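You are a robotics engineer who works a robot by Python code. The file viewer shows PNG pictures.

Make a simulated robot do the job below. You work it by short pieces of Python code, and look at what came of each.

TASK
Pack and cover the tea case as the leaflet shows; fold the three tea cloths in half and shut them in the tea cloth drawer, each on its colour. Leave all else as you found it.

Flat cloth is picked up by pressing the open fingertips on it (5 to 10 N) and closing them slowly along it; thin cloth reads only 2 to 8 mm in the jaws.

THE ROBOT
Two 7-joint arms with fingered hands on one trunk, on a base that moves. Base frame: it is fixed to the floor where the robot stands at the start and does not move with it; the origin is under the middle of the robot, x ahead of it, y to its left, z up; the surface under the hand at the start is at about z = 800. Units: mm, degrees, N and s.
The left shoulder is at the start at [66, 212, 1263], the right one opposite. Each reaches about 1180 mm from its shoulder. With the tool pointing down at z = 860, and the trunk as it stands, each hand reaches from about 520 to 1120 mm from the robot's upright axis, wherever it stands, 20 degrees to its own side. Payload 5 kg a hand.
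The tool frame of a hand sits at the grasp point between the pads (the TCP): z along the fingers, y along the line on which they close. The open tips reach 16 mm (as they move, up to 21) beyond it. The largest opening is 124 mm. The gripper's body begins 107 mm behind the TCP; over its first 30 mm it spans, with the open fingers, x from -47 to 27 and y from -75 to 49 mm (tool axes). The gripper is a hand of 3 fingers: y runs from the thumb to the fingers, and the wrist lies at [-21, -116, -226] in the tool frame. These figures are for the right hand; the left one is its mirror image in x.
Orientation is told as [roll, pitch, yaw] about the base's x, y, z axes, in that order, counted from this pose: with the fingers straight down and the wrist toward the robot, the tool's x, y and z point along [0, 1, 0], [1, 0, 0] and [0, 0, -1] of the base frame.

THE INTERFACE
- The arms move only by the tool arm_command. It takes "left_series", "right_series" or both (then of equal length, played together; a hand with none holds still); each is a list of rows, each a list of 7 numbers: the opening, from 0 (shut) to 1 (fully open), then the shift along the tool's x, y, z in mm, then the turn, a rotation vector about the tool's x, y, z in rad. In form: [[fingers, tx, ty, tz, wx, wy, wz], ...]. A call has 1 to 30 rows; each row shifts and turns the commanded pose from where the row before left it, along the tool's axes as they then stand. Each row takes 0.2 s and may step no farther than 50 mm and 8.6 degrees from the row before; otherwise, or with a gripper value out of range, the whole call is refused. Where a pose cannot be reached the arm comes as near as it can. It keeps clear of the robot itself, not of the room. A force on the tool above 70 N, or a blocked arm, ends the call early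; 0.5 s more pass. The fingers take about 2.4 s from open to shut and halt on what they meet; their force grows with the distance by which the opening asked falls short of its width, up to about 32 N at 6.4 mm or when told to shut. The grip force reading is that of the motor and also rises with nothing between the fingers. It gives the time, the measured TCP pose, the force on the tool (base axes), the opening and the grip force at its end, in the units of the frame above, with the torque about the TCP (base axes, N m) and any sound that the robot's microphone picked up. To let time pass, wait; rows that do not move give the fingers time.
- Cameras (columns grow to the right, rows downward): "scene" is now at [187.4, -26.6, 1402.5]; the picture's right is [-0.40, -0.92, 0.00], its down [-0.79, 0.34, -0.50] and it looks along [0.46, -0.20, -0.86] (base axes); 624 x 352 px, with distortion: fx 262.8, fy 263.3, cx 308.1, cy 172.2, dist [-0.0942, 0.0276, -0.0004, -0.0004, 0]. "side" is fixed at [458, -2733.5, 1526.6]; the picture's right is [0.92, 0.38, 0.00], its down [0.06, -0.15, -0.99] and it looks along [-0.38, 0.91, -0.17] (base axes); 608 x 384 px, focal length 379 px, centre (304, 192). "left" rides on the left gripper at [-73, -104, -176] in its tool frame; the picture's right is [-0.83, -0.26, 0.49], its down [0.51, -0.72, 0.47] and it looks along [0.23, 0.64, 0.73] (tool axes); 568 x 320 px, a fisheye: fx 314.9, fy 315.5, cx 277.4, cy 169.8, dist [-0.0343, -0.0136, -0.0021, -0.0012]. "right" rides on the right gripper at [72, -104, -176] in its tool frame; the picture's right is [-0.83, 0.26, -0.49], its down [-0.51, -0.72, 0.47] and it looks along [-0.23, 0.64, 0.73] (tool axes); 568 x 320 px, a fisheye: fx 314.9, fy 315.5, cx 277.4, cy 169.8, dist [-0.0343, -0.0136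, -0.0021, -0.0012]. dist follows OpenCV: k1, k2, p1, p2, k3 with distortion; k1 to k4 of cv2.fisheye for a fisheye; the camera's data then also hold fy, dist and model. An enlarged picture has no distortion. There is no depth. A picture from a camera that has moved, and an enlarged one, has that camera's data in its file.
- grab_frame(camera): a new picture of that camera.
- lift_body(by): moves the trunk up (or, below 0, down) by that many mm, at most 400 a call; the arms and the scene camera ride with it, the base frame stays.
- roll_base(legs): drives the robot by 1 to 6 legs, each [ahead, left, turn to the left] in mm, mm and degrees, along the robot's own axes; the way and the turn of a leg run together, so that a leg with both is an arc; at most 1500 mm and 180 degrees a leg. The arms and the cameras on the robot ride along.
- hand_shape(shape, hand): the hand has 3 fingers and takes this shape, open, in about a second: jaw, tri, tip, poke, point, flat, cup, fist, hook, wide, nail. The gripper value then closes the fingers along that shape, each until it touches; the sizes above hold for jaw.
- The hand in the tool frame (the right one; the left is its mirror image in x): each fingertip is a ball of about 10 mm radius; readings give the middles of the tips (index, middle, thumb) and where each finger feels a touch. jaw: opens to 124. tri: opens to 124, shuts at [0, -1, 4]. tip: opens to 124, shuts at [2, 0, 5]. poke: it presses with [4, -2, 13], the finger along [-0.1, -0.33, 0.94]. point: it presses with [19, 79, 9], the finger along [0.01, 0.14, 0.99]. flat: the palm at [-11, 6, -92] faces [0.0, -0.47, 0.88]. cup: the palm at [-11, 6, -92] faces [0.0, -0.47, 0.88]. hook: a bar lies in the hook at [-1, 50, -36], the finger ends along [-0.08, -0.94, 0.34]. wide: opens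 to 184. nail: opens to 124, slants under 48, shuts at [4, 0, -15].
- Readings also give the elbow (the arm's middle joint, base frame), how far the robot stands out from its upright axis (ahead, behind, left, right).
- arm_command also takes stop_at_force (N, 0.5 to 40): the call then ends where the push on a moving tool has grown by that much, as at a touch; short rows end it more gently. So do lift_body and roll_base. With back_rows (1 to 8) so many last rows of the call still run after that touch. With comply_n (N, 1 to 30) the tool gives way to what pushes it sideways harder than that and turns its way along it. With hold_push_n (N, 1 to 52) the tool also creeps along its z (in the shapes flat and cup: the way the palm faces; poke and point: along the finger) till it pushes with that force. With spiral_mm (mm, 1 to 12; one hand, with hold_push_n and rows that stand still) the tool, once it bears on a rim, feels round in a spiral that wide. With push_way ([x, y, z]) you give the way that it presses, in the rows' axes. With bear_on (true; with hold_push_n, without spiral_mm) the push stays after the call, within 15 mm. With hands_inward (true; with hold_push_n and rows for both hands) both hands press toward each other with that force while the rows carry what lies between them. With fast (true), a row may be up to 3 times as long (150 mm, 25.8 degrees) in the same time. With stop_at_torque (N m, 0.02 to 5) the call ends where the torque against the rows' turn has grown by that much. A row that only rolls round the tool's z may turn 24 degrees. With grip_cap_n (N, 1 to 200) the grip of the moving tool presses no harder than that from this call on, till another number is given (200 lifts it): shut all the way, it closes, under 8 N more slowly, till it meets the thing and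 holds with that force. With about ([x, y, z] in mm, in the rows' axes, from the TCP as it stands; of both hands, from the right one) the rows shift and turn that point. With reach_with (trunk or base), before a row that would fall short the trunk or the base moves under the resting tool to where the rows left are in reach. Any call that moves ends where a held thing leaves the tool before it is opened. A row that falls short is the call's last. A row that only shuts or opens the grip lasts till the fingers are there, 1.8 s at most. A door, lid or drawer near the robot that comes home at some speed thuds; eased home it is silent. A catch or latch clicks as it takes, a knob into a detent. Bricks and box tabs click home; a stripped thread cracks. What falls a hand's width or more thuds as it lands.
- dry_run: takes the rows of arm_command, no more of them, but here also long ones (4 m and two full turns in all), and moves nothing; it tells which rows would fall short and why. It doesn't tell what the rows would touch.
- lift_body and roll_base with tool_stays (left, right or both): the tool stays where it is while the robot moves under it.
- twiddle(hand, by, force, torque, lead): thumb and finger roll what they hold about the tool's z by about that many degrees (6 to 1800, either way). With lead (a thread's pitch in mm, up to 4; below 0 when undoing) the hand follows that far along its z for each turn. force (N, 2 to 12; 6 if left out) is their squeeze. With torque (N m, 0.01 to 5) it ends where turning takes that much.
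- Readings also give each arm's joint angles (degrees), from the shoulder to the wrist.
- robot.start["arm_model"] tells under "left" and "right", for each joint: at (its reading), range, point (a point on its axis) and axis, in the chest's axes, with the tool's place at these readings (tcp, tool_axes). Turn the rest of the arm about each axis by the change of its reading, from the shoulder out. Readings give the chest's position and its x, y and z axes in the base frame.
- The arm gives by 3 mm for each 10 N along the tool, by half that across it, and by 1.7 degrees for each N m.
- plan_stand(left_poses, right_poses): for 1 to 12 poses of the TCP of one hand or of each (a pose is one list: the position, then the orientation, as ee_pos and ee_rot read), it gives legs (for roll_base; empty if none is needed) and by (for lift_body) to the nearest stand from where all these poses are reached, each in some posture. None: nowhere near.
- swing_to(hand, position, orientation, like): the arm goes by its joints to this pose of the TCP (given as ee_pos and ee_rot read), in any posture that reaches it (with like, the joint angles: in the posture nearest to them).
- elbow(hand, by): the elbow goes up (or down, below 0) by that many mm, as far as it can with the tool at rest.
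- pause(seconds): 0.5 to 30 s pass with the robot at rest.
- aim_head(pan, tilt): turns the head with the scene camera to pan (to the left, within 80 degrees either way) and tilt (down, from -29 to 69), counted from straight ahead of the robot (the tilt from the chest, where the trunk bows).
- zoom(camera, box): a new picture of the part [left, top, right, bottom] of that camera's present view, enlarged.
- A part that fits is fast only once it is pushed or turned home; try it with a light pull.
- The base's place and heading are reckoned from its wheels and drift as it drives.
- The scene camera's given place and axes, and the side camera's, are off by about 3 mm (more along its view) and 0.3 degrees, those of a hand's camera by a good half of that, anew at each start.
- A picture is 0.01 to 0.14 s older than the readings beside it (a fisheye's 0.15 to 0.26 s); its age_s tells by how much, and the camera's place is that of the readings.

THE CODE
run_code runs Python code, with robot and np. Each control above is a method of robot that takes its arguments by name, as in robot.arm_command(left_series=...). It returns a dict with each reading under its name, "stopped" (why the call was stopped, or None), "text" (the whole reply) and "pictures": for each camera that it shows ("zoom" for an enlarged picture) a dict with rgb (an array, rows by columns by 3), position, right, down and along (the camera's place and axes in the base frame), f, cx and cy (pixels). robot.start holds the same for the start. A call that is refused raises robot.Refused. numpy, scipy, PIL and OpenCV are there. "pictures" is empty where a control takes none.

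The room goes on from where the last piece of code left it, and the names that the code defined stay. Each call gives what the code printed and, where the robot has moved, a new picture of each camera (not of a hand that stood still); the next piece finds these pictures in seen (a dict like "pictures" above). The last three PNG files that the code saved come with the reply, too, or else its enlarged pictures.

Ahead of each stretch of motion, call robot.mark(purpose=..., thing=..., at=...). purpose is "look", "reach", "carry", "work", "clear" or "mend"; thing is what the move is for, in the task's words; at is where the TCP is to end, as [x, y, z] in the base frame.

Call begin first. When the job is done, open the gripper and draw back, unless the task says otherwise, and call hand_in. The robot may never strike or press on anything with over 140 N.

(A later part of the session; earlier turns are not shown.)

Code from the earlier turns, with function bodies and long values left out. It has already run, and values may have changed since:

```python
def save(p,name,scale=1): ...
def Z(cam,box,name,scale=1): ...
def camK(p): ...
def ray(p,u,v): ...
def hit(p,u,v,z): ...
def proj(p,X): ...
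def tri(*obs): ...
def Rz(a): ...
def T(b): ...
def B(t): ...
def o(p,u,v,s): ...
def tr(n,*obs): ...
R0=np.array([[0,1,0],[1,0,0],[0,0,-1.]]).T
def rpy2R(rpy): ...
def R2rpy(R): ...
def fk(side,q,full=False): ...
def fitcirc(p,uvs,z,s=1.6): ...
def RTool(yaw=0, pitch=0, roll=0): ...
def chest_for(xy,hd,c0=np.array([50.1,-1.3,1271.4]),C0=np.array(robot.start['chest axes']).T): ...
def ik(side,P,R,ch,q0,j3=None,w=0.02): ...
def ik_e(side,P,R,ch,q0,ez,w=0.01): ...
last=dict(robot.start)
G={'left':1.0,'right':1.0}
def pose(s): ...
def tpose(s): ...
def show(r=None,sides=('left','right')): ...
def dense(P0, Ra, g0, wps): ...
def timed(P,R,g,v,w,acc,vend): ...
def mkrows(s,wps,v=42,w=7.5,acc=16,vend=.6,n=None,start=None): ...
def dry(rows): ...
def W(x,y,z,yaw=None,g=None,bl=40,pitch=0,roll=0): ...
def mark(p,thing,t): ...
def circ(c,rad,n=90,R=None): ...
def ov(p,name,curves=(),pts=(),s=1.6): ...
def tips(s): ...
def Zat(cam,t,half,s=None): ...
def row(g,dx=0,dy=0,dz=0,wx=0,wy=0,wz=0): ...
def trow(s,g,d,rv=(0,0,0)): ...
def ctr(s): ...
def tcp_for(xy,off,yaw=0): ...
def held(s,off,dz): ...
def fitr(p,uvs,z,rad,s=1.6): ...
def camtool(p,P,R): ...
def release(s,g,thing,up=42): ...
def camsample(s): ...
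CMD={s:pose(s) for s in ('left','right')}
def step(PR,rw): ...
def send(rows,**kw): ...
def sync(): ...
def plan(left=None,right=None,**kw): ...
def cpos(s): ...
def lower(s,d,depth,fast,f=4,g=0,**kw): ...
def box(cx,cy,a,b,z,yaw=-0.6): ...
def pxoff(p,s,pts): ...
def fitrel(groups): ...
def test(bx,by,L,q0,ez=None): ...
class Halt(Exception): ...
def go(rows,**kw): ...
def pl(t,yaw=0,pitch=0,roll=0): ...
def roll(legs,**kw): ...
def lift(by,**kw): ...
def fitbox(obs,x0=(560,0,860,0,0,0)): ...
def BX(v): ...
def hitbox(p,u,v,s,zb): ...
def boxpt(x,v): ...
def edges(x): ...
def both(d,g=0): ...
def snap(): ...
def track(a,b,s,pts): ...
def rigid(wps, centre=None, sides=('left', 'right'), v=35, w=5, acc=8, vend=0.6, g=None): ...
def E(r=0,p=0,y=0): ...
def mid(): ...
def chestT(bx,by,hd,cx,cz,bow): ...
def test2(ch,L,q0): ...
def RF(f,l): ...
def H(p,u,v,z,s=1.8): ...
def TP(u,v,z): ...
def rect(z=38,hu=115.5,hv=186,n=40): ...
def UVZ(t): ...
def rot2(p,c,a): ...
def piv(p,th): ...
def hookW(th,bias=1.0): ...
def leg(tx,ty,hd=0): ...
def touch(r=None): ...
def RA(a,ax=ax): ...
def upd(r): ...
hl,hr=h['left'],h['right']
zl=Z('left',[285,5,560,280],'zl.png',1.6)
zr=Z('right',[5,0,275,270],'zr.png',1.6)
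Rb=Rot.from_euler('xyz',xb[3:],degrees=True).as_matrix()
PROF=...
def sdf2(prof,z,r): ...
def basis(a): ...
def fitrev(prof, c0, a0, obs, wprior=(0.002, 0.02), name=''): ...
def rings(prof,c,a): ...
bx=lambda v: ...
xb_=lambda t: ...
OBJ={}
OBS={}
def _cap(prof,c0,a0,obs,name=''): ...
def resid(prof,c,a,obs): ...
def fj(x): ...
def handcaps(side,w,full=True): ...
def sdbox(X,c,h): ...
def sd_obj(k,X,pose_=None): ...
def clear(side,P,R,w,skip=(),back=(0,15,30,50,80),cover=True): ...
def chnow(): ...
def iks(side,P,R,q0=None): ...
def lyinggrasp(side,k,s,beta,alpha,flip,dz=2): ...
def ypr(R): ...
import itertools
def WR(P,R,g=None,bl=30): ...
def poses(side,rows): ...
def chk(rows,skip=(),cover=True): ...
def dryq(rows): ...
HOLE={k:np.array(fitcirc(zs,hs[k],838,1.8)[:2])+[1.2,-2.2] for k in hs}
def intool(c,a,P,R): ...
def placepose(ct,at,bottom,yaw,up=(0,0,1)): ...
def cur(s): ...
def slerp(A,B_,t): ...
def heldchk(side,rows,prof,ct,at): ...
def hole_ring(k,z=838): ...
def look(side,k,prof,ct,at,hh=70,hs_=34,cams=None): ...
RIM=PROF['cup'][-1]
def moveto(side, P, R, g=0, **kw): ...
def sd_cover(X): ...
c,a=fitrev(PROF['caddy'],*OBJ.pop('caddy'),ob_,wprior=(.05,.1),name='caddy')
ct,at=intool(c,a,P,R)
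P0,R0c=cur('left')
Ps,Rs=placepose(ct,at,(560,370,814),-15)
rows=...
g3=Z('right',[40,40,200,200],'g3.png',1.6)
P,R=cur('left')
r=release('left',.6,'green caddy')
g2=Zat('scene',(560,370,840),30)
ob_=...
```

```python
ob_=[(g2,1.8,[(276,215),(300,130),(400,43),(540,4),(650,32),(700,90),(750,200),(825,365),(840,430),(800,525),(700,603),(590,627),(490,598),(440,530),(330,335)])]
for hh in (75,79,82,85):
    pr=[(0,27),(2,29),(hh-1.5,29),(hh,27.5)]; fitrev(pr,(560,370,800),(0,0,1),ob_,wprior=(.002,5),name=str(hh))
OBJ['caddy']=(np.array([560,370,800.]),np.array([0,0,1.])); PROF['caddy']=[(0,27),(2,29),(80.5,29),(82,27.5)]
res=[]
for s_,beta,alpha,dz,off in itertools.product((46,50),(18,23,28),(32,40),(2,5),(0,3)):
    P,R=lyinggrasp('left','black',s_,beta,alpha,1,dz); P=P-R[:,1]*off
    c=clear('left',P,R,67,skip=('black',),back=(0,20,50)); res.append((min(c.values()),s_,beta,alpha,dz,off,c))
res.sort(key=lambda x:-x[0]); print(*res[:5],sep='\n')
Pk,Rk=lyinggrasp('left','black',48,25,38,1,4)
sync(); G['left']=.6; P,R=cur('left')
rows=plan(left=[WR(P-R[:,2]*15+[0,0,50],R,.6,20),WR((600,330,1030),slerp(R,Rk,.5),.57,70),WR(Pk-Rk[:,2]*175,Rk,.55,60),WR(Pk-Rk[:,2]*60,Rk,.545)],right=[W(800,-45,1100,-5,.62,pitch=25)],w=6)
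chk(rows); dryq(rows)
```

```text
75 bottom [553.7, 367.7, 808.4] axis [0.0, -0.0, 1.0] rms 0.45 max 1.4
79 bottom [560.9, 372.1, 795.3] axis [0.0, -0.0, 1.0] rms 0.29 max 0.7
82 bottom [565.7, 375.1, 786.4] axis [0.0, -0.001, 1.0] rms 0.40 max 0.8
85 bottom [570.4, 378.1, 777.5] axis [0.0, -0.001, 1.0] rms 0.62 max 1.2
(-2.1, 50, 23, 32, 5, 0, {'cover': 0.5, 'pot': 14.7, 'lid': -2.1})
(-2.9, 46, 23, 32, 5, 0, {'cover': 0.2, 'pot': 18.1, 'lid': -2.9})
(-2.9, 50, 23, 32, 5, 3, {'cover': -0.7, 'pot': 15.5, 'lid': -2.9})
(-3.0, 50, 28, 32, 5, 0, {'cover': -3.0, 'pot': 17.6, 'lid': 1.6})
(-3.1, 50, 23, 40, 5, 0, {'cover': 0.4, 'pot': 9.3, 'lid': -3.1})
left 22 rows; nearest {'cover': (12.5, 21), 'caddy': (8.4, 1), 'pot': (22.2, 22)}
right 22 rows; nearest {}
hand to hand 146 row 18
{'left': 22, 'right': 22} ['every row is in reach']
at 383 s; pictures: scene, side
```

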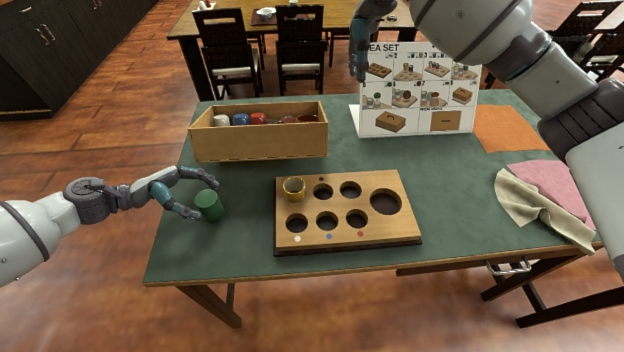

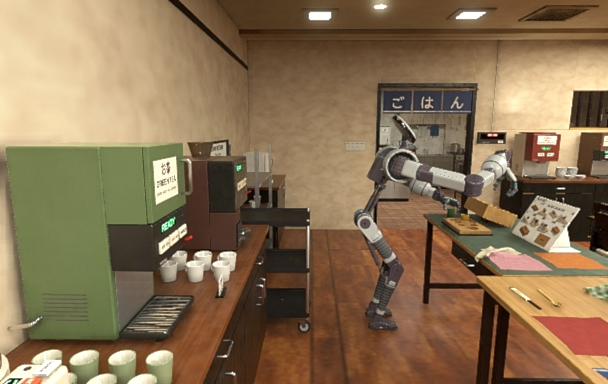

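```python
PROF['caddy']=[(0,27),(2,29),(76,29),(77.5,27.5)]; OBJ['caddy']=(np.array([559.7,368.5,800.]),np.array([0,0,1.]))
rows=plan(left=[WR(P-R[:,2]*15+[0,0,50],R,.6,20),WR((600,330,1030),slerp(R,Rk,.5),.57,70),WR(Pk-Rk[:,2]*175,Rk,.55,60),WR(Pk-Rk[:,2]*60,Rk,.545)],w=6)
chk(rows)
mark('reach','black cup',Pk)
r=go(rows); show(r,('left',))
g1=Zat('right',OBJ['black'][0]+OBJ['black'][1]*40,60); ov(g1,'g1.png',[rings(PROF[k if k in PROF else 'cup'],*OBJ[k]) for k in ('black','lid')],tips('left'))
g2=Zat('left',OBJ['black'][0]+OBJ['black'][1]*50,75); ov(g2,'g2.png',[rings(PROF[k if k in PROF else 'cup'],*OBJ[k]) for k in ('black','lid')],tips('left'))
```

```text
left 22 rows; nearest {'cover': (12.5, 21), 'caddy': (9.0, 1), 'pot': (22.2, 22)}
hand to hand 125 row 19
   t: 387.7
   left joints allow a turn about the tool's z of: [200.0, -90.0]
left T [810.3 192.2 921.1] [ 19.9  -9.  -36.8] w 68.9 grip 0.2 F [-0.6 -0.5  0.3] Tq [-1. -2. -6.] elb [ 414.  606. 1132.] q [ 96.  35. -82. 100.  34. -57.  31.]
at 388 s; pictures: scene, left, side, g1.png, g2.png
```

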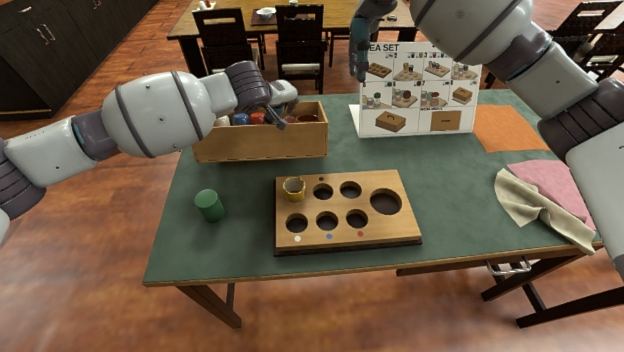

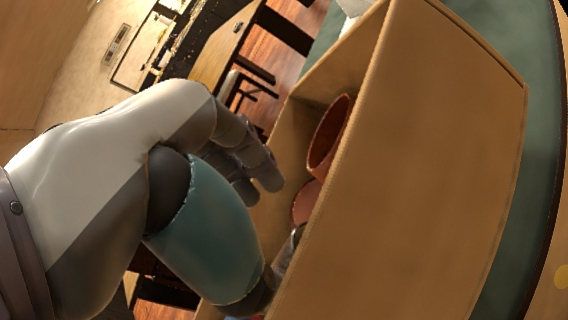

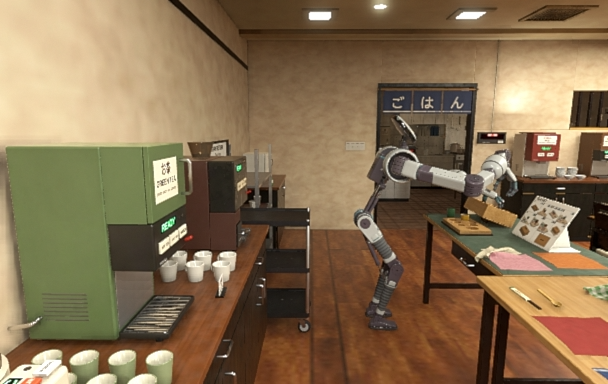

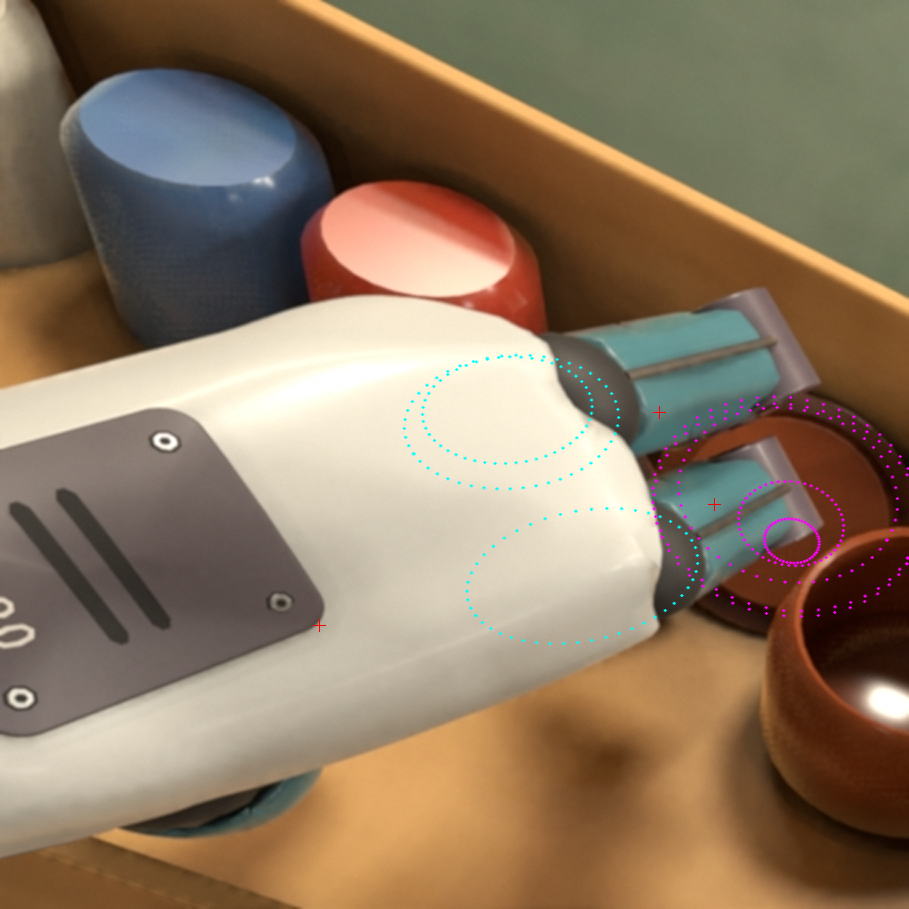

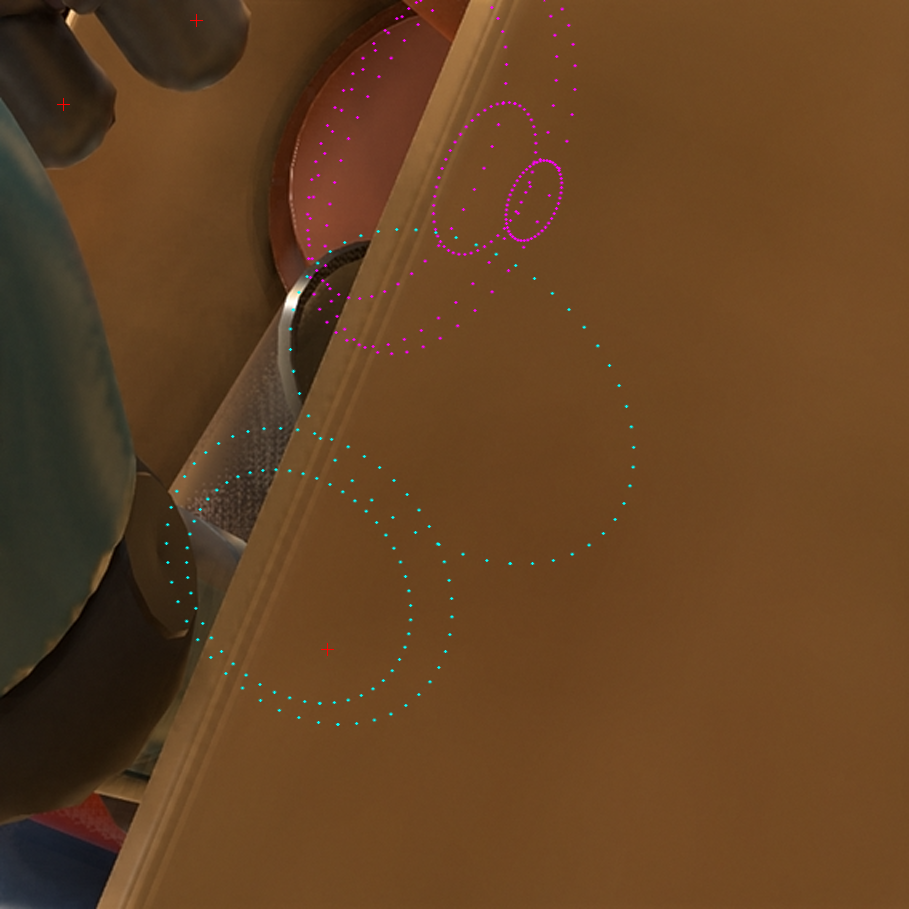

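```python
CMD['left']=pose('left'); Pk2=Pk-Rk[:,1]*1.5
print(clear('left',Pk2,Rk,67,skip=('black',)))
rows=plan(left=[WR(Pk2-Rk[:,2]*30,Rk,.535,5),WR(Pk2,Rk,.535)],v=9,acc=4)
r=send(rows,stop_at_force=2.5); show(r,('left',)); touch(); print('left to go',Rk.T@(Pk2-cur('left')[0]))
if not r['stopped']:
    r=go({'left':[row(0),row(0),row(0)]},grip_cap_n=7); show(r,('left',)); touch()
g1=Zat('right',OBJ['black'][0]+OBJ['black'][1]*40,60); ov(g1,'g1.png',[rings(PROF[k if k in PROF else 'cup'],*OBJ[k]) for k in ('black',)],tips('left'))
```

```text
{'cover': -2.5, 'pot': 13.7, 'lid': -3.1}
STOPPED stopped in row 10 (left hand): the force on the tool changed by as much as was asked; the commanded pose now lies on the row's line, as far along as the tool got
   t: 390.9
   left joints allow a turn about the tool's z of: [190.0, -150.0]
   stopped in row 10 (left hand): the force on the tool changed by as much as was asked; the commanded pose now lies on the row's line, as far along as the tool got
left T [826.3 205.4 870.1] [ 19.9  -8.9 -36.8] w 66.7 grip 0.2 F [1.4 0.1 0.4] Tq [ 2.  2. -2.] elb [ 408.  605. 1111.] q [ 93.  35. -83.  96.  32. -52.  31.]
left touch None
right touch None
left to go [-1.4  0.9  7.6]
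at 391 s; pictures: scene, left, side, g1.png
```

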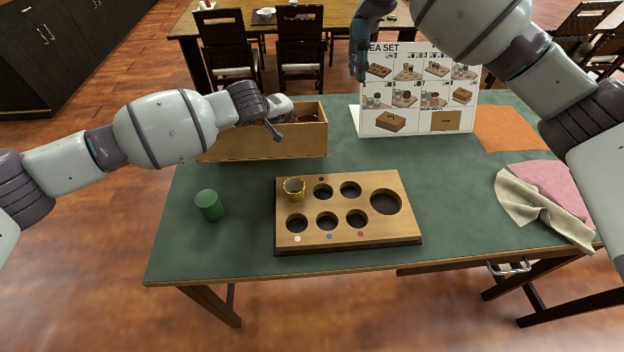

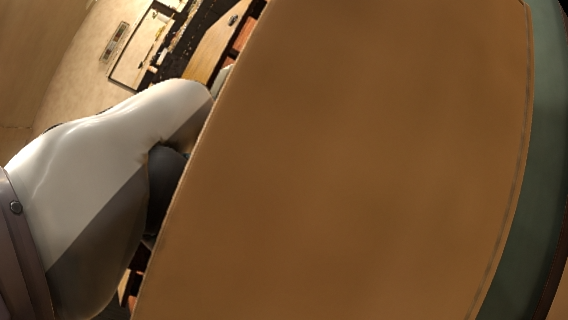

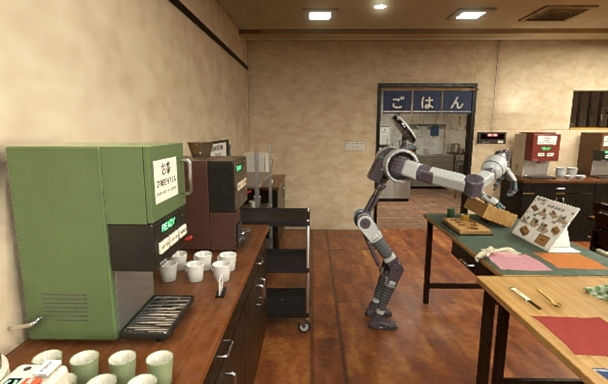

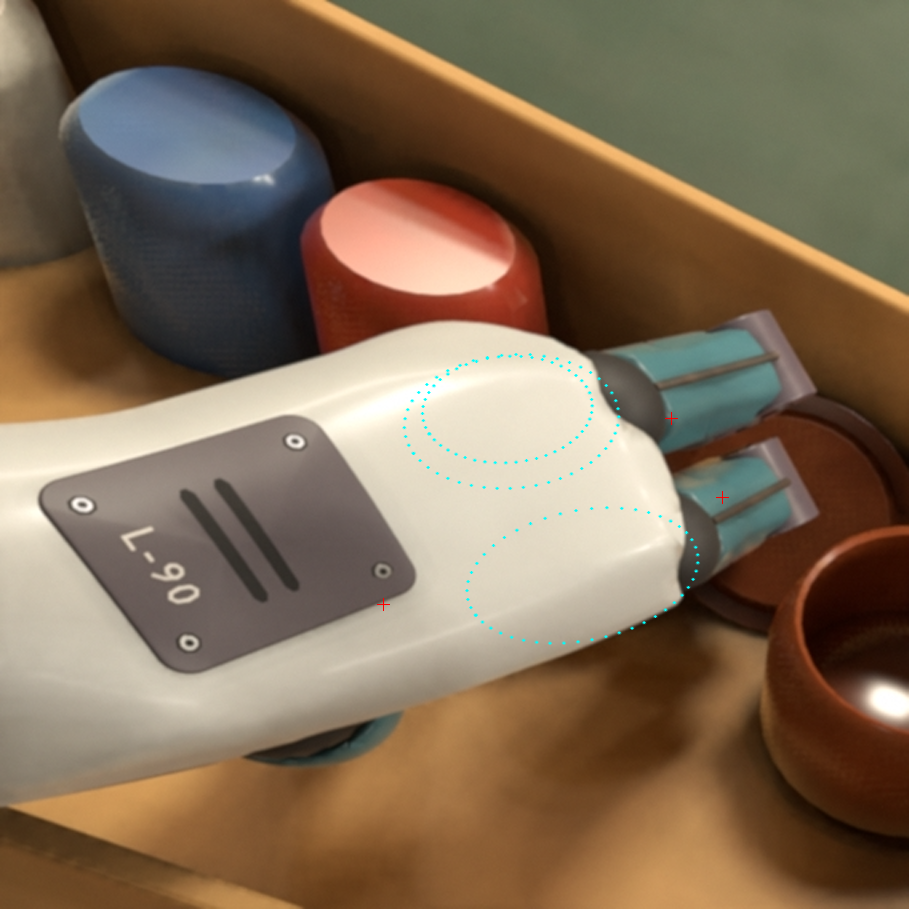

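```python
r=send({'left':[row(.49,0,.5,1),row(.48,0,.5,2),row(.48,0,0,1.5)]},stop_at_force=4); show(r,('left',)); touch()
r=go({'left':[row(0),row(0),row(0)]},grip_cap_n=7); show(r,('left',)); touch(); print(last['left_fingertips'])
```

```text
t: 391.9
   left joints allow a turn about the tool's z of: [190.0, -150.0]
left T [828.1 206.2 868.2] [ 19.9  -8.9 -36.8] w 59.5 grip 0.0 F [ 0.3 -1.1  1.9] Tq [3. 4. 1.] elb [ 411.  599. 1108.] q [ 93.  34. -83.  95.  31. -52.  31.]
left touch [None, None, [-5.0, -44.9, 15.7]]
right touch None
   t: 393.4
   left joints allow a turn about the tool's z of: [190.0, -150.0]
left T [828.2 206.3 867.7] [ 19.9  -9.  -36.8] w 47.3 grip 6.6 F [0.4 0.  0.6] Tq [-3.  2. -5.] elb [ 411.  599. 1108.] q [ 93.  34. -83.  95.  31. -52.  31.]
left touch [[-8.5, 27.1, 2.6], [13.6, 23.7, 6.2], [-0.9, -26.5, 4.8]]
right touch None
[[-9.3, 34.3, 5.3], [16.3, 31.0, 4.9], [0.2, -35.8, 4.2]]
at 393 s; pictures: scene, left, side
```

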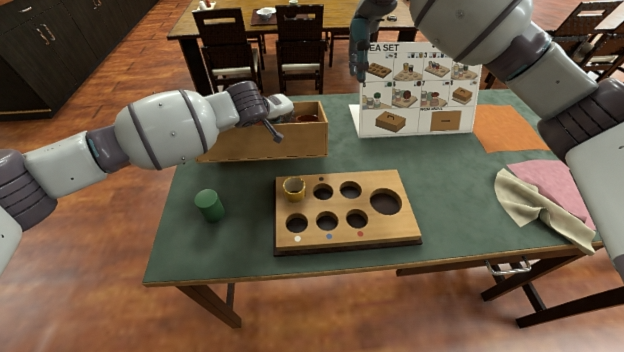

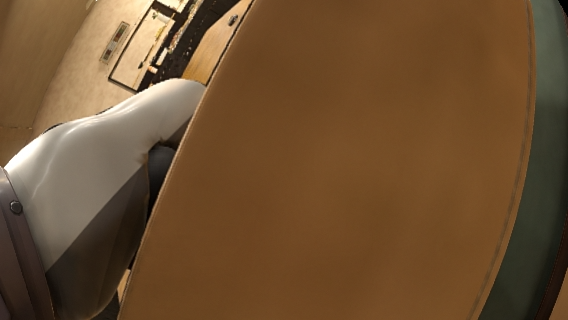

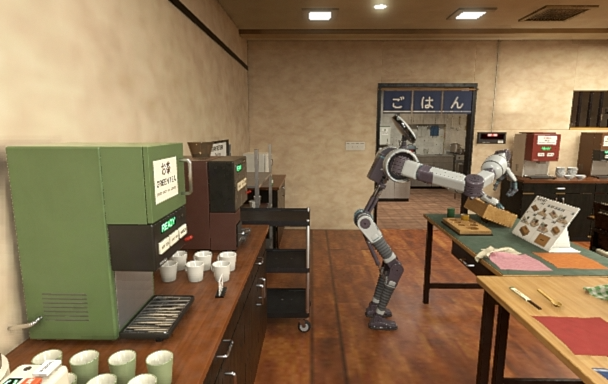

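```python
P,R=cur('left'); ct,at=intool(*OBJ.pop('black'),P,R); print(ct,at*100)
for yaw in (-15,0,15,30,45):
    Ps,Rs=placepose(ct,at,(*HOLE['black'],812),yaw); q,e,pts=iks('left',Ps,Rs); print(yaw,Ps.round(0),ypr(Rs),clear('left',Ps,Rs,57,back=(0,)),clear('left',Ps,Rs,68,back=(0,)),round(e),q.round(0),pts[3].round(0),pts[5].round(0))
```

```text
[35.5  1.5 38.2] [-78.7   0.5 -61.6]
-15 [597.  78. 863.] [-52.  -0. -15.] {'cover': -5.6, 'yellow': 3.3} {'cover': -8.4, 'yellow': 5.1} 0 [ 70.  44. -70. 112.  57. -29.  63.] [ 289.  661. 1008.] [534. 293. 985.]
0 [595.  78. 863.] [-52.  -0.   0.] {'cover': 4.7, 'yellow': 15.0} {'cover': 1.0, 'yellow': 18.3} 0 [ 53.  38. -54. 119.  30. -42.  82.] [224. 626. 925.] [479. 269. 985.]
15 [593.  77. 863.] [-52.  -0.  15.] {'cover': 20.4, 'yellow': 7.7} {'cover': 16.7, 'yellow': 9.4} 0 [ 41.  30. -45. 124.  10. -55.  91.] [167. 564. 858.] [431. 232. 985.]
30 [591.  76. 863.] [-52.  -0.  30.] {'yellow': -5.4} {'yellow': -3.5} 0 [ 36.  22. -45. 126. -10. -66. 102.] [138. 506. 824.] [395. 183. 985.]
45 [590.  75. 863.] [-52.  -0.  45.] {'yellow': -18.7} {'yellow': -18.7} 0 [ 39.  19. -53. 125. -25. -80. 117.] [160. 479. 820.] [373. 127. 985.]
at 393 s; pictures: none, as the robot has not moved
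```

```python
Ph,Rh=placepose(ct,at,(*HOLE['black'],852),10)
sync(); G['left']=0; P0,R0c=cur('left'); up=(Rb[:,2]-R[:,2]); up/=np.linalg.norm(up)
rows=plan(left=[WR(P0+up*20-R[:,1]*2,R0c,0,8),WR(P0+up*130,R0c,0,40),WR((750,170,1075),slerp(R0c,Rh,.3),0,60),WR((595,95,1030),slerp(R0c,Rh,.85),0,60),WR(Ph+[0,0,45],Rh,0,15),WR(Ph,Rh,0)],v=32,w=6)
chk(rows); heldchk('left',rows,PROF['cup'],ct,at); dryq(rows)
```

```text
left 22 rows; nearest {'cover': (17.0, 1), 'pot': (22.0, 1), 'lid': (10.8, 1)}
hand to hand 110 row 9
held {'cover': (7.5, 1), 'red': (0.8, 1), 'lid': (6.2, 1), 'yellow': (21.3, 21)}
{'left': 22} ['every row is in reach']
at 393 s; pictures: scene, side
```

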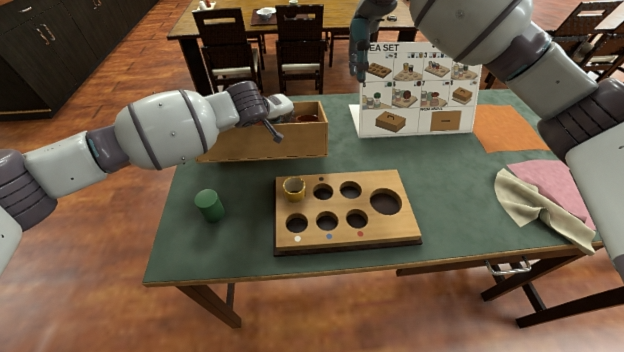

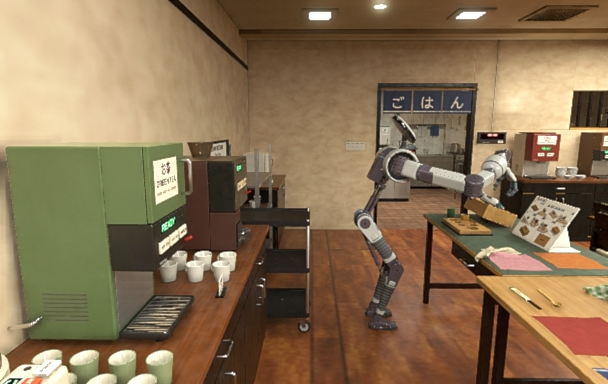

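```python
mark('carry','black cup',Ph-[0,0,40])
r=go(rows); show(r,('left',)); touch()
g1,g2=look('left','black',PROF['cup'],ct,at,85,26)
```

```text
t: 398.2
   left joints allow a turn about the tool's z of: [340.0, -100.0]
left T [593.7  75.4 902.8] [-51.7  -0.3  10.3] w 47.0 grip 7.1 F [-0.3  0.8 -0.6] Tq [-2. -0.  0.] elb [255. 635. 954.] q [ 60.  40. -61. 126.  14. -52. 106.]
left touch [[-7.3, 27.3, 2.8], [13.1, 23.3, 6.8], [-0.9, -27.5, 5.1]]
right touch None
at 398 s; pictures: scene, left, side, g1.png, g2.png
```

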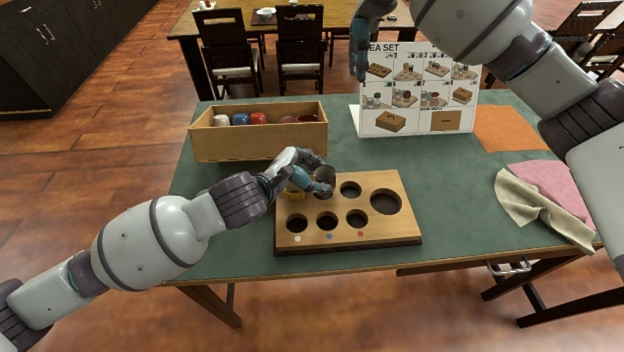

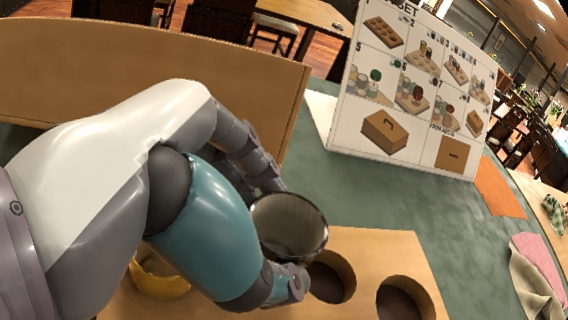

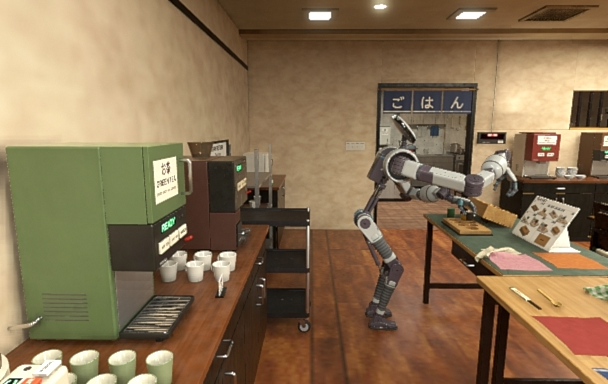

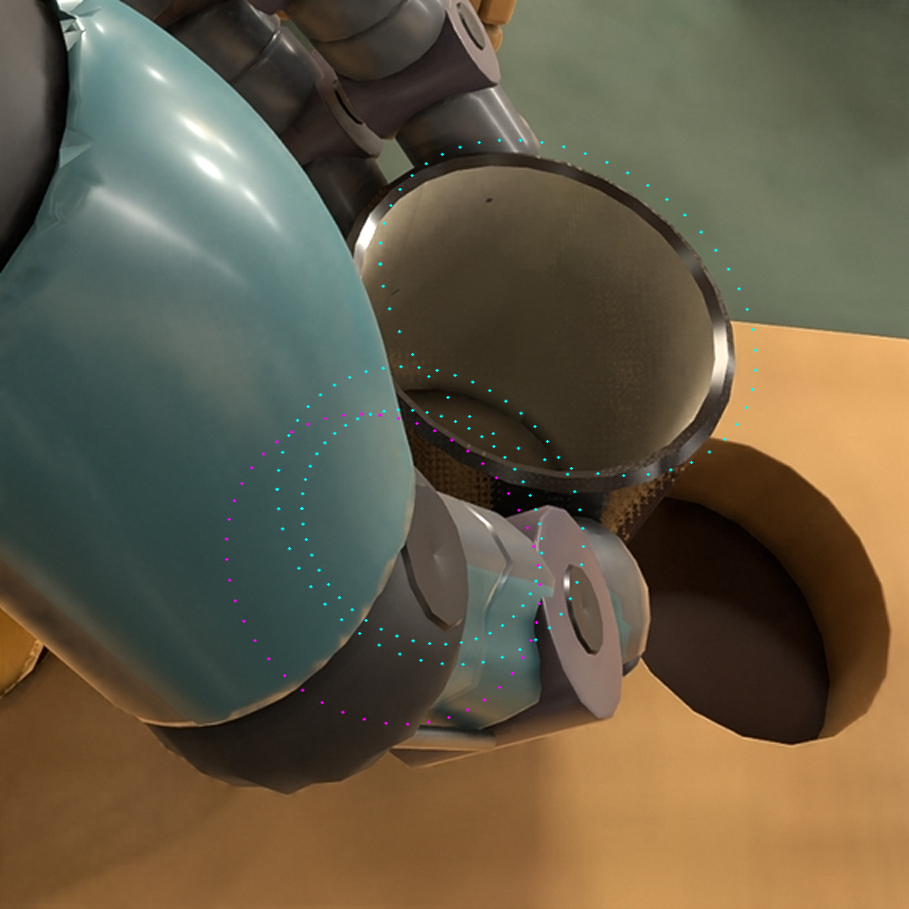

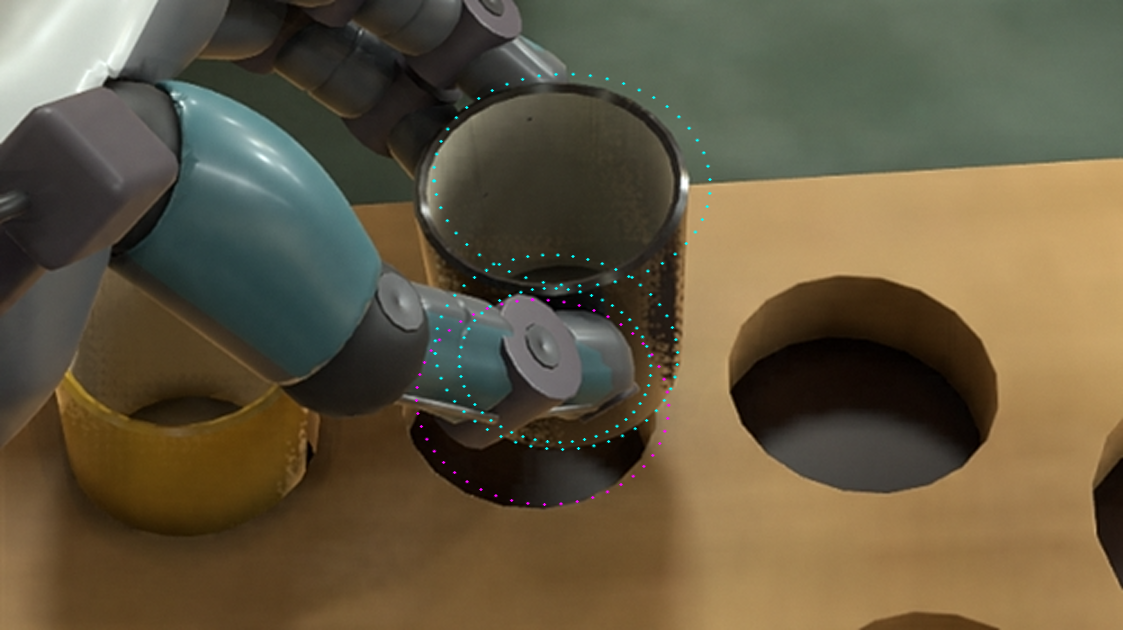

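```python
oh=[(g1,1.6,[(352,250),(390,185),(490,152),(580,167),(680,232),(730,320),(730,390),(680,468),(590,492),(490,468),(420,420)],RIM),(g1,1.6,[(665,490),(630,538)])]
os_=[(g2,1.8,[(414,195),(430,140),(490,93),(555,81),(630,100),(680,150),(688,200),(645,267),(560,297),(470,277),(425,235)],RIM),(g2,1.8,[(687,250),(682,340),(665,400),(620,437),(560,447),(426,270)])]
P,R=cur('left')
c1,a1_=fitrev(PROF['cup'],P+R@ct,R@at,oh,name='hand'); c2,a2_=fitrev(PROF['cup'],P+R@ct,R@at,os_,name='scene'); c3,a3=fitrev(PROF['cup'],P+R@ct,R@at,oh+os_,name='both')
print('hole scene',fitr(g2,[(410,435),(435,475),(480,498),(535,507),(590,497),(635,465)],838,28.3,1.8),HOLE['black'])
print('caddy hole hand',fitr(g1,[(712,437),(790,470),(860,545),(888,630),(865,710),(800,745),(720,725),(655,675)],838,30.3,1.6),HOLE['caddy'])
```

```text
hand bottom [596.4, 67.2, 849.4] axis [-0.012, 0.056, 0.998] rms 0.20 max 0.4
scene bottom [601.3, 65.5, 845.8] axis [-0.033, 0.09, 0.995] rms 0.19 max 0.5
both bottom [596.6, 67.0, 850.4] axis [-0.021, 0.072, 0.997] rms 0.43 max 1.5
hole scene (array([595.8,  73.2]), 0.6) [596.8  70. ]
caddy hole hand (array([598.4,  -0.5]), 0.5) [599.7  -5.8]
at 398 s; pictures: none, as the robot has not moved
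```

```python
ct,at=intool(c3,a3,P,R); print('tips above cup bottom',[round(float((np.array(t)-ct)@at),1) for t in last['left_fingertips']])
Ph,Rh=placepose(ct,at,(595.6,73.8,843),10)
r=moveto('left',Ph,Rh); P,R=cur('left'); b=P+R@ct; print('bottom',b,100*R@at)
r=lower('left',np.array([595.6,73.8])-b[:2],b[2]-811,15,f=3); show(r,('left',)); touch(); P,R=cur('left'); print('bottom',P+R@ct,100*R@at)
g1,g2=look('left','black',PROF['cup'],ct,at,85,26)
```

```text
tips above cup bottom [55.7, 37.6, 50.0]
bottom [595.   72.7 843.1] [  0.4   0.3 100. ]
   t: 401.9
   left joints allow a turn about the tool's z of: [340.0, -100.0]
left T [594.3  80.5 864.5] [-47.6   0.3  10.1] w 47.0 grip 7.4 F [ 0.6 -0.1  1.5] Tq [-1. -4. -3.] elb [258. 633. 954.] q [ 60.  40. -64. 123.  14. -53. 104.]
left touch [[-7.8, 26.6, 2.6], [13.2, 23.4, 7.1], [-2.0, -27.5, 5.4]]
right touch None
bottom [595.9  75.7 811.6] [  0.2   0.3 100. ]
at 402 s; pictures: scene, left, side, g1.png, g2.png
```

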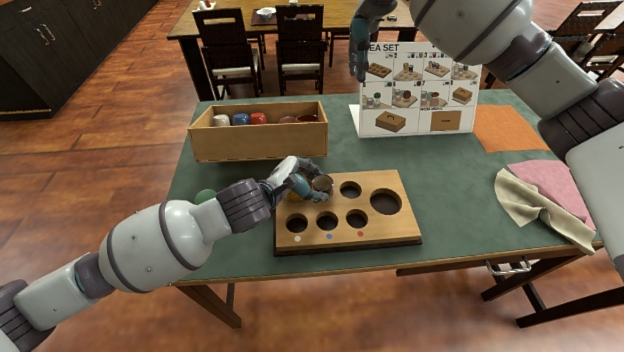

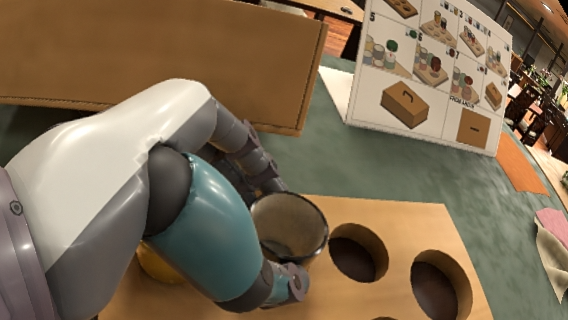

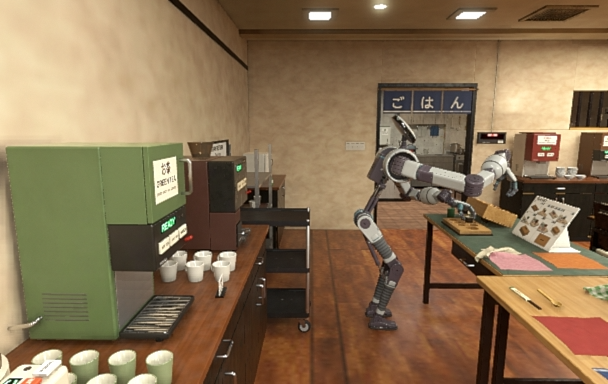

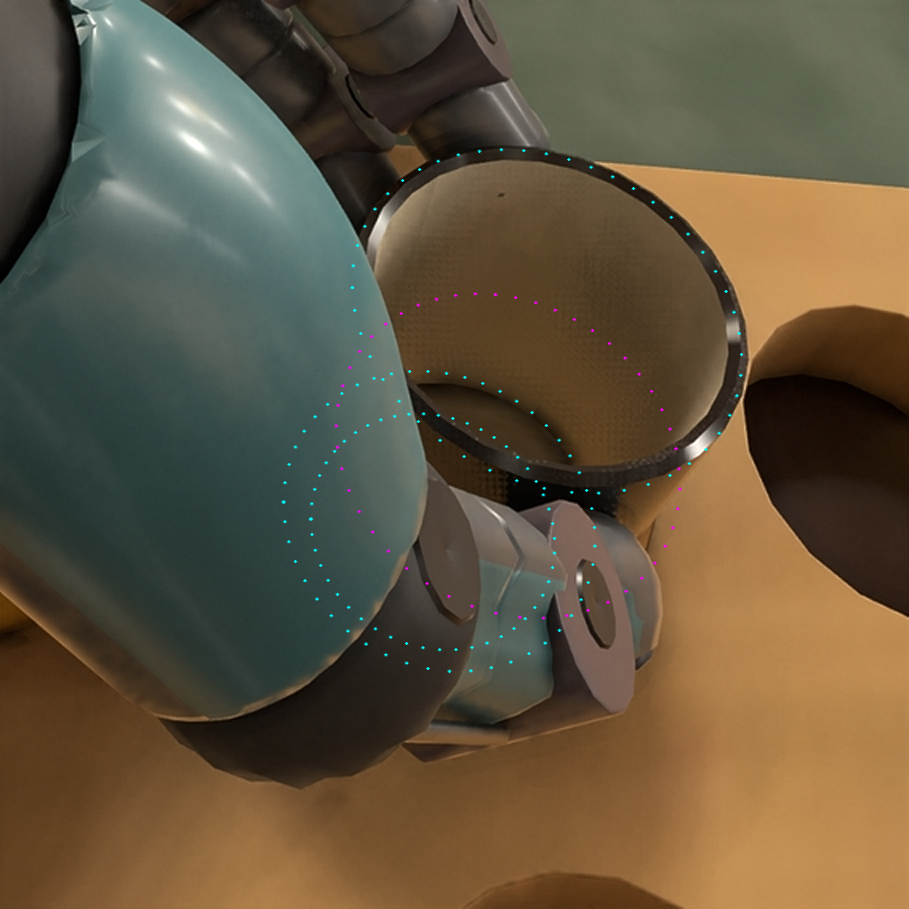

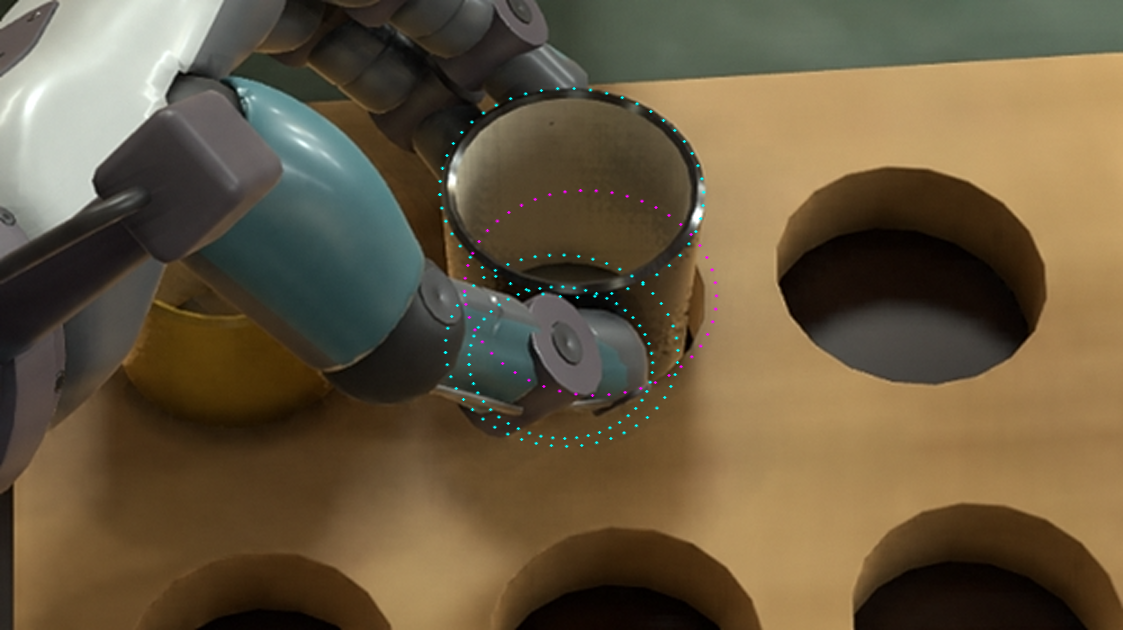

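```python
r=release('left',.55,'black cup'); show(r,('left',)); touch()
OBJ['black']=(np.array([596,73.5,812.]),np.array([0,0,1.]))
g3=Z('right',[40,40,200,200],'g3.png',1.6); ov(g3,'g3.png',[rings(PROF[k if k in PROF else 'cup'],*OBJ[k]) for k in ('red','blue','white','lid','pot')]+[np.array([B(bx((x_,y_,z_))) for x_,z_ in ((106.5,100),(106.5,2),(112.5,100)) for y_ in np.linspace(-177,177,60)])])
for n_,a_,b_ in (('tBL',o(hl,566,257,2),o(zr,367,155,1.6)),('tBR',o(zl,508,191,1.6),o(zr,894,516,1.6))): print(xb_(tr(n_,a_,b_)))
for k in ('red','blue','white','lid','pot'): print(k,xb_(OBJ[k][0]))
```

```text
t: 403.3
   left joints allow a turn about the tool's z of: [340.0, -100.0]
left T [594.3  79.7 864.1] [-47.6   0.3  10.1] w 67.0 grip 0.1 F [0.3 0.6 0.3] Tq [-1.  1. -4.] elb [258. 633. 954.] q [ 60.  40. -64. 123.  14. -53. 104.]
left touch None
right touch None
tBL T [923.2 427.  893.5] [0.5, 0.5]
[118.1 184.8  94.7]
tBR T [930.4  59.8 898.6] [0.8, 0.8]
[ 113.6 -182.4   99.1]
red [81.5 25.8 66.6]
blue [83.3 82.5 66.1]
white [ 81.4 149.6  65.7]
lid [ 80.  -78.2  31.6]
pot [  30.5 -137.4    3.3]
at 403 s; pictures: scene, left, side, g3.png
```

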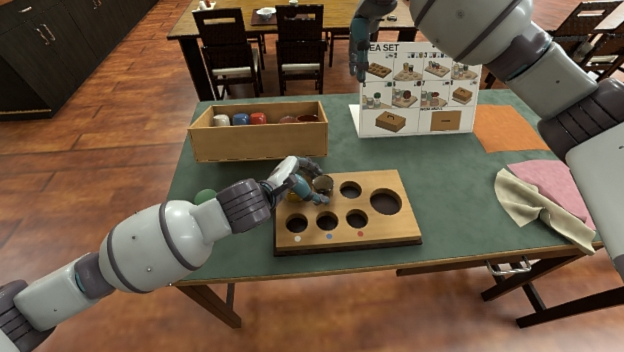

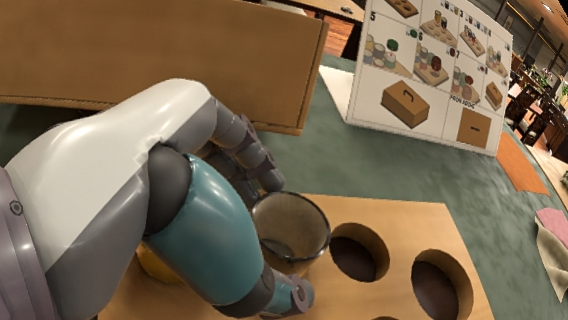

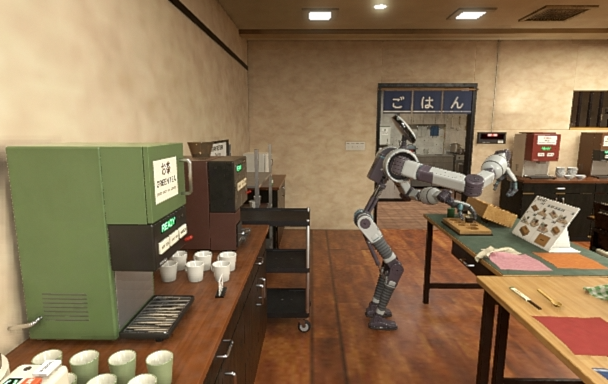

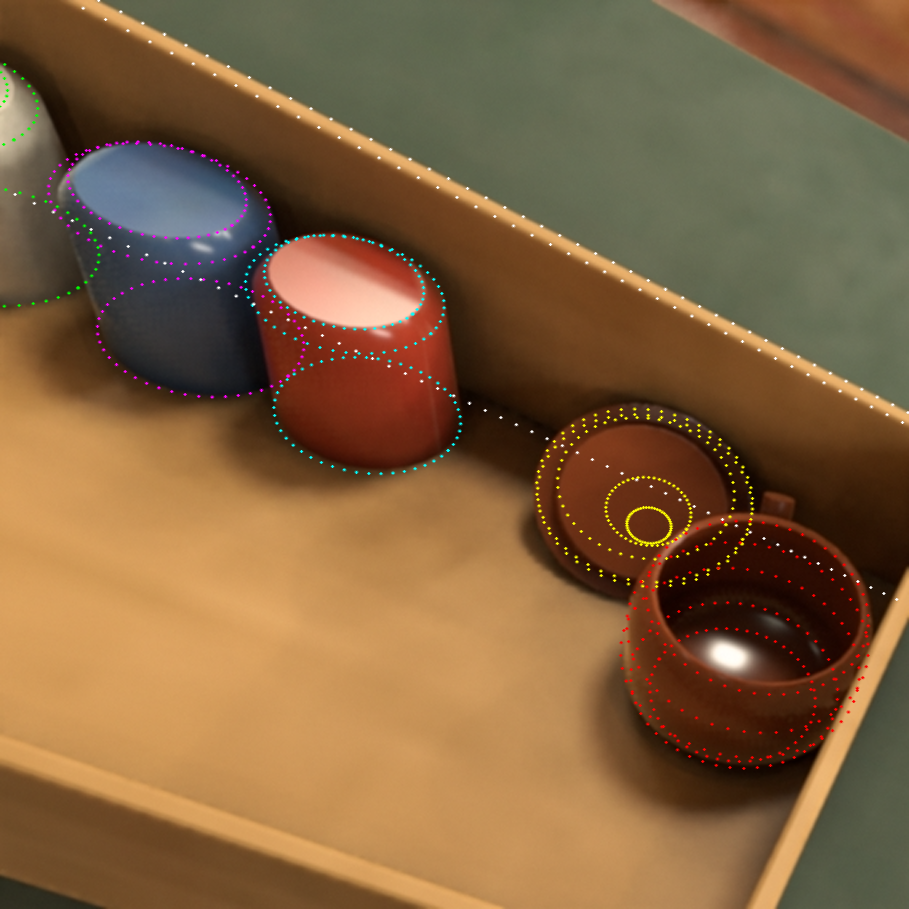

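```python
def boxR(yaw,tilt,lean=0):
    # hand along the cover's normal; tilt leans the wrist to the near wall, lean toward the right
    return Rb@E(lean,-tilt,0)@E(0,0,yaw)@R0
def thumbat(v,R,g): t=g*62+10.5; return bx(v)-R@np.array([0,-t,3.])
Rr=boxR(-90,8); print(ypr(Rr))
gv=(53,54); g_=.55
path=[(gv[0],gv[1],92),(gv[0],gv[1],53),(55,24,53),(70,39,52),(77.5,42,50)]
for v in path:
    P=thumbat(v,Rr,g_); q,e,pts=iks('left',P,Rr); print(v,P.round(0),clear('left',P,Rr,g_*124,back=(0,)),round(e),q.round(0))
sync(); G['left']=.55; P,R=cur('left'); Pp=thumbat(path[0],Rr,g_)
rows=plan(left=[WR(P-R[:,2]*10+[0,0,50],R,.56,20),WR((600,130,1040),slerp(R,Rr,.35),.55,70),WR(Pp+Rb[:,2]*75-Rb[:,0]*45,Rr,.55,60),WR(Pp,Rr,.55)],w=6)
chk(rows); dryq(rows)
```

```text
[-13.   0. -88.]
(53, 54, 92) [867. 250. 917.] {'blue': 23.1, 'red': 21.9} 0 [ 112.   12. -112.   29.  -32.   81.  101.]
(53, 54, 53) [853. 250. 881.] {'blue': 4.7, 'red': 3.3, 'lid': 12.6} 0 [ 91.   8. -35.  34.  74. -97. -72.]
(55, 24, 53) [856. 220. 880.] {'red': -10.3, 'pot': 17.8, 'lid': 7.9} 0 [ 110.   11. -113.   33.  -32.   76.  102.]
(70, 39, 52) [869. 235. 873.] {'cover': 10.4, 'blue': 7.9, 'red': -19.3, 'lid': 4.0} 0 [ 95.   3. -31.  22.  69. -95. -78.]
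(77.5, 42, 50) [875. 238. 869.] {'cover': 2.9, 'blue': 3.1, 'red': -20.2, 'lid': 1.8} 2 [ 99.   1. -29.  11.  65. -93. -83.]
left 24 rows; nearest {'cover': (12.7, 1), 'black': (6.2, 1), 'blue': (23.1, 24), 'red': (21.9, 24)}
hand to hand 127 row 10
{'left': 24} ['every row is in reach']
at 403 s; pictures: scene, side
```

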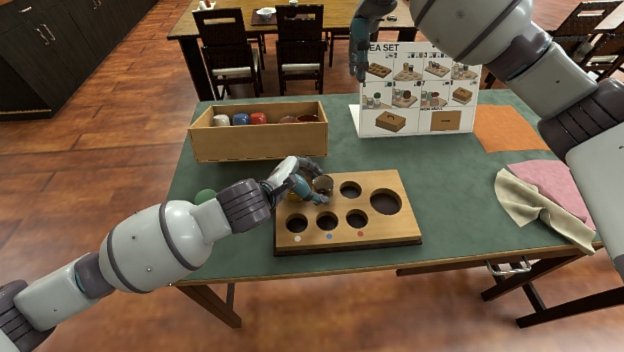

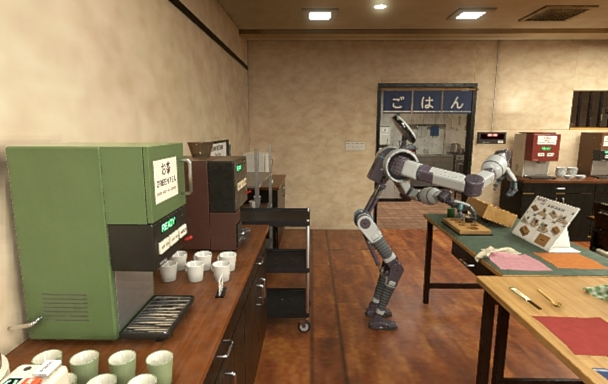

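```python
Rr=boxR(-90,20); print(ypr(Rr))
path=[(gv[0],gv[1],92),(gv[0],gv[1],53),(55,24,53),(70,39,52),(78,42,50.5)]
for v in path:
    P=thumbat(v,Rr,g_); q,e,pts=iks('left',P,Rr,[90,10,-35,40,74,-97,-72]); print(v,P.round(0),clear('left',P,Rr,g_*124,back=(0,)),round(e),q.round(0))
P,R=cur('left'); Pp=thumbat(path[0],Rr,g_)
rows=plan(left=[WR(P-R[:,2]*10+[0,0,50],R,.56,20),WR((600,130,1040),slerp(R,Rr,.35),.55,70),WR(Pp+[-25,0,95],Rr,.55,60),WR(Pp,Rr,.55)],w=6)
chk(rows); dryq(rows)
mark('reach','red cup',thumbat(path[-1],Rr,g_))
r=go(rows); show(r,('left',))
g2=Zat('left',bx((80,40,55)),80); ov(g2,'g2.png',[rings(PROF[k if k in PROF else 'cup'],*OBJ[k]) for k in ('red','blue')],tips('left'))
g1=Zat('right',bx((70,10,55)),60); ov(g1,'g1.png',[rings(PROF[k if k in PROF else 'cup'],*OBJ[k]) for k in ('red','blue')],tips('left'))
```

```text
[ -1.   0. -88.]
(53, 54, 92) [866. 250. 917.] {'blue': 23.1, 'red': 21.9} 0 [ 87.  13. -34.  51.  72. -92. -69.]
(53, 54, 53) [852. 250. 881.] {'blue': 4.7, 'red': 3.3, 'lid': 15.4} 0 [ 83.  14. -34.  54.  72. -91. -69.]
(55, 24, 53) [855. 220. 880.] {'red': -10.3, 'pot': 16.7, 'lid': 7.5} 0 [ 84.  12. -35.  53.  71. -90. -68.]
(70, 39, 52) [868. 235. 874.] {'cover': 10.8, 'blue': 8.5, 'red': -19.3, 'lid': 3.6} 0 [ 85.  11. -35.  48.  71. -89. -71.]
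(78, 42, 50.5) [875. 238. 869.] {'cover': 2.8, 'blue': 3.3, 'red': -20.3, 'lid': 0.6} 0 [ 86.  11. -35.  45.  71. -89. -73.]
left 25 rows; nearest {'cover': (12.7, 1), 'black': (6.1, 1), 'blue': (23.1, 25), 'red': (21.9, 25)}
hand to hand 127 row 11
{'left': 25} ['every row is in reach']
   t: 408.7
   left joints allow a turn about the tool's z of: [30.0, -210.0]
left T [866.7 250.7 915.2] [ -1.2   0.2 -88.6] w 68.5 grip 0.1 F [-0.6 -0.1  0.2] Tq [1. 2. 3.] elb [ 469.  512. 1151.] q [100.  22. -72.  50. 106. -76. -69.]
at 409 s; pictures: scene, left, side, g2.png, g1.png
```

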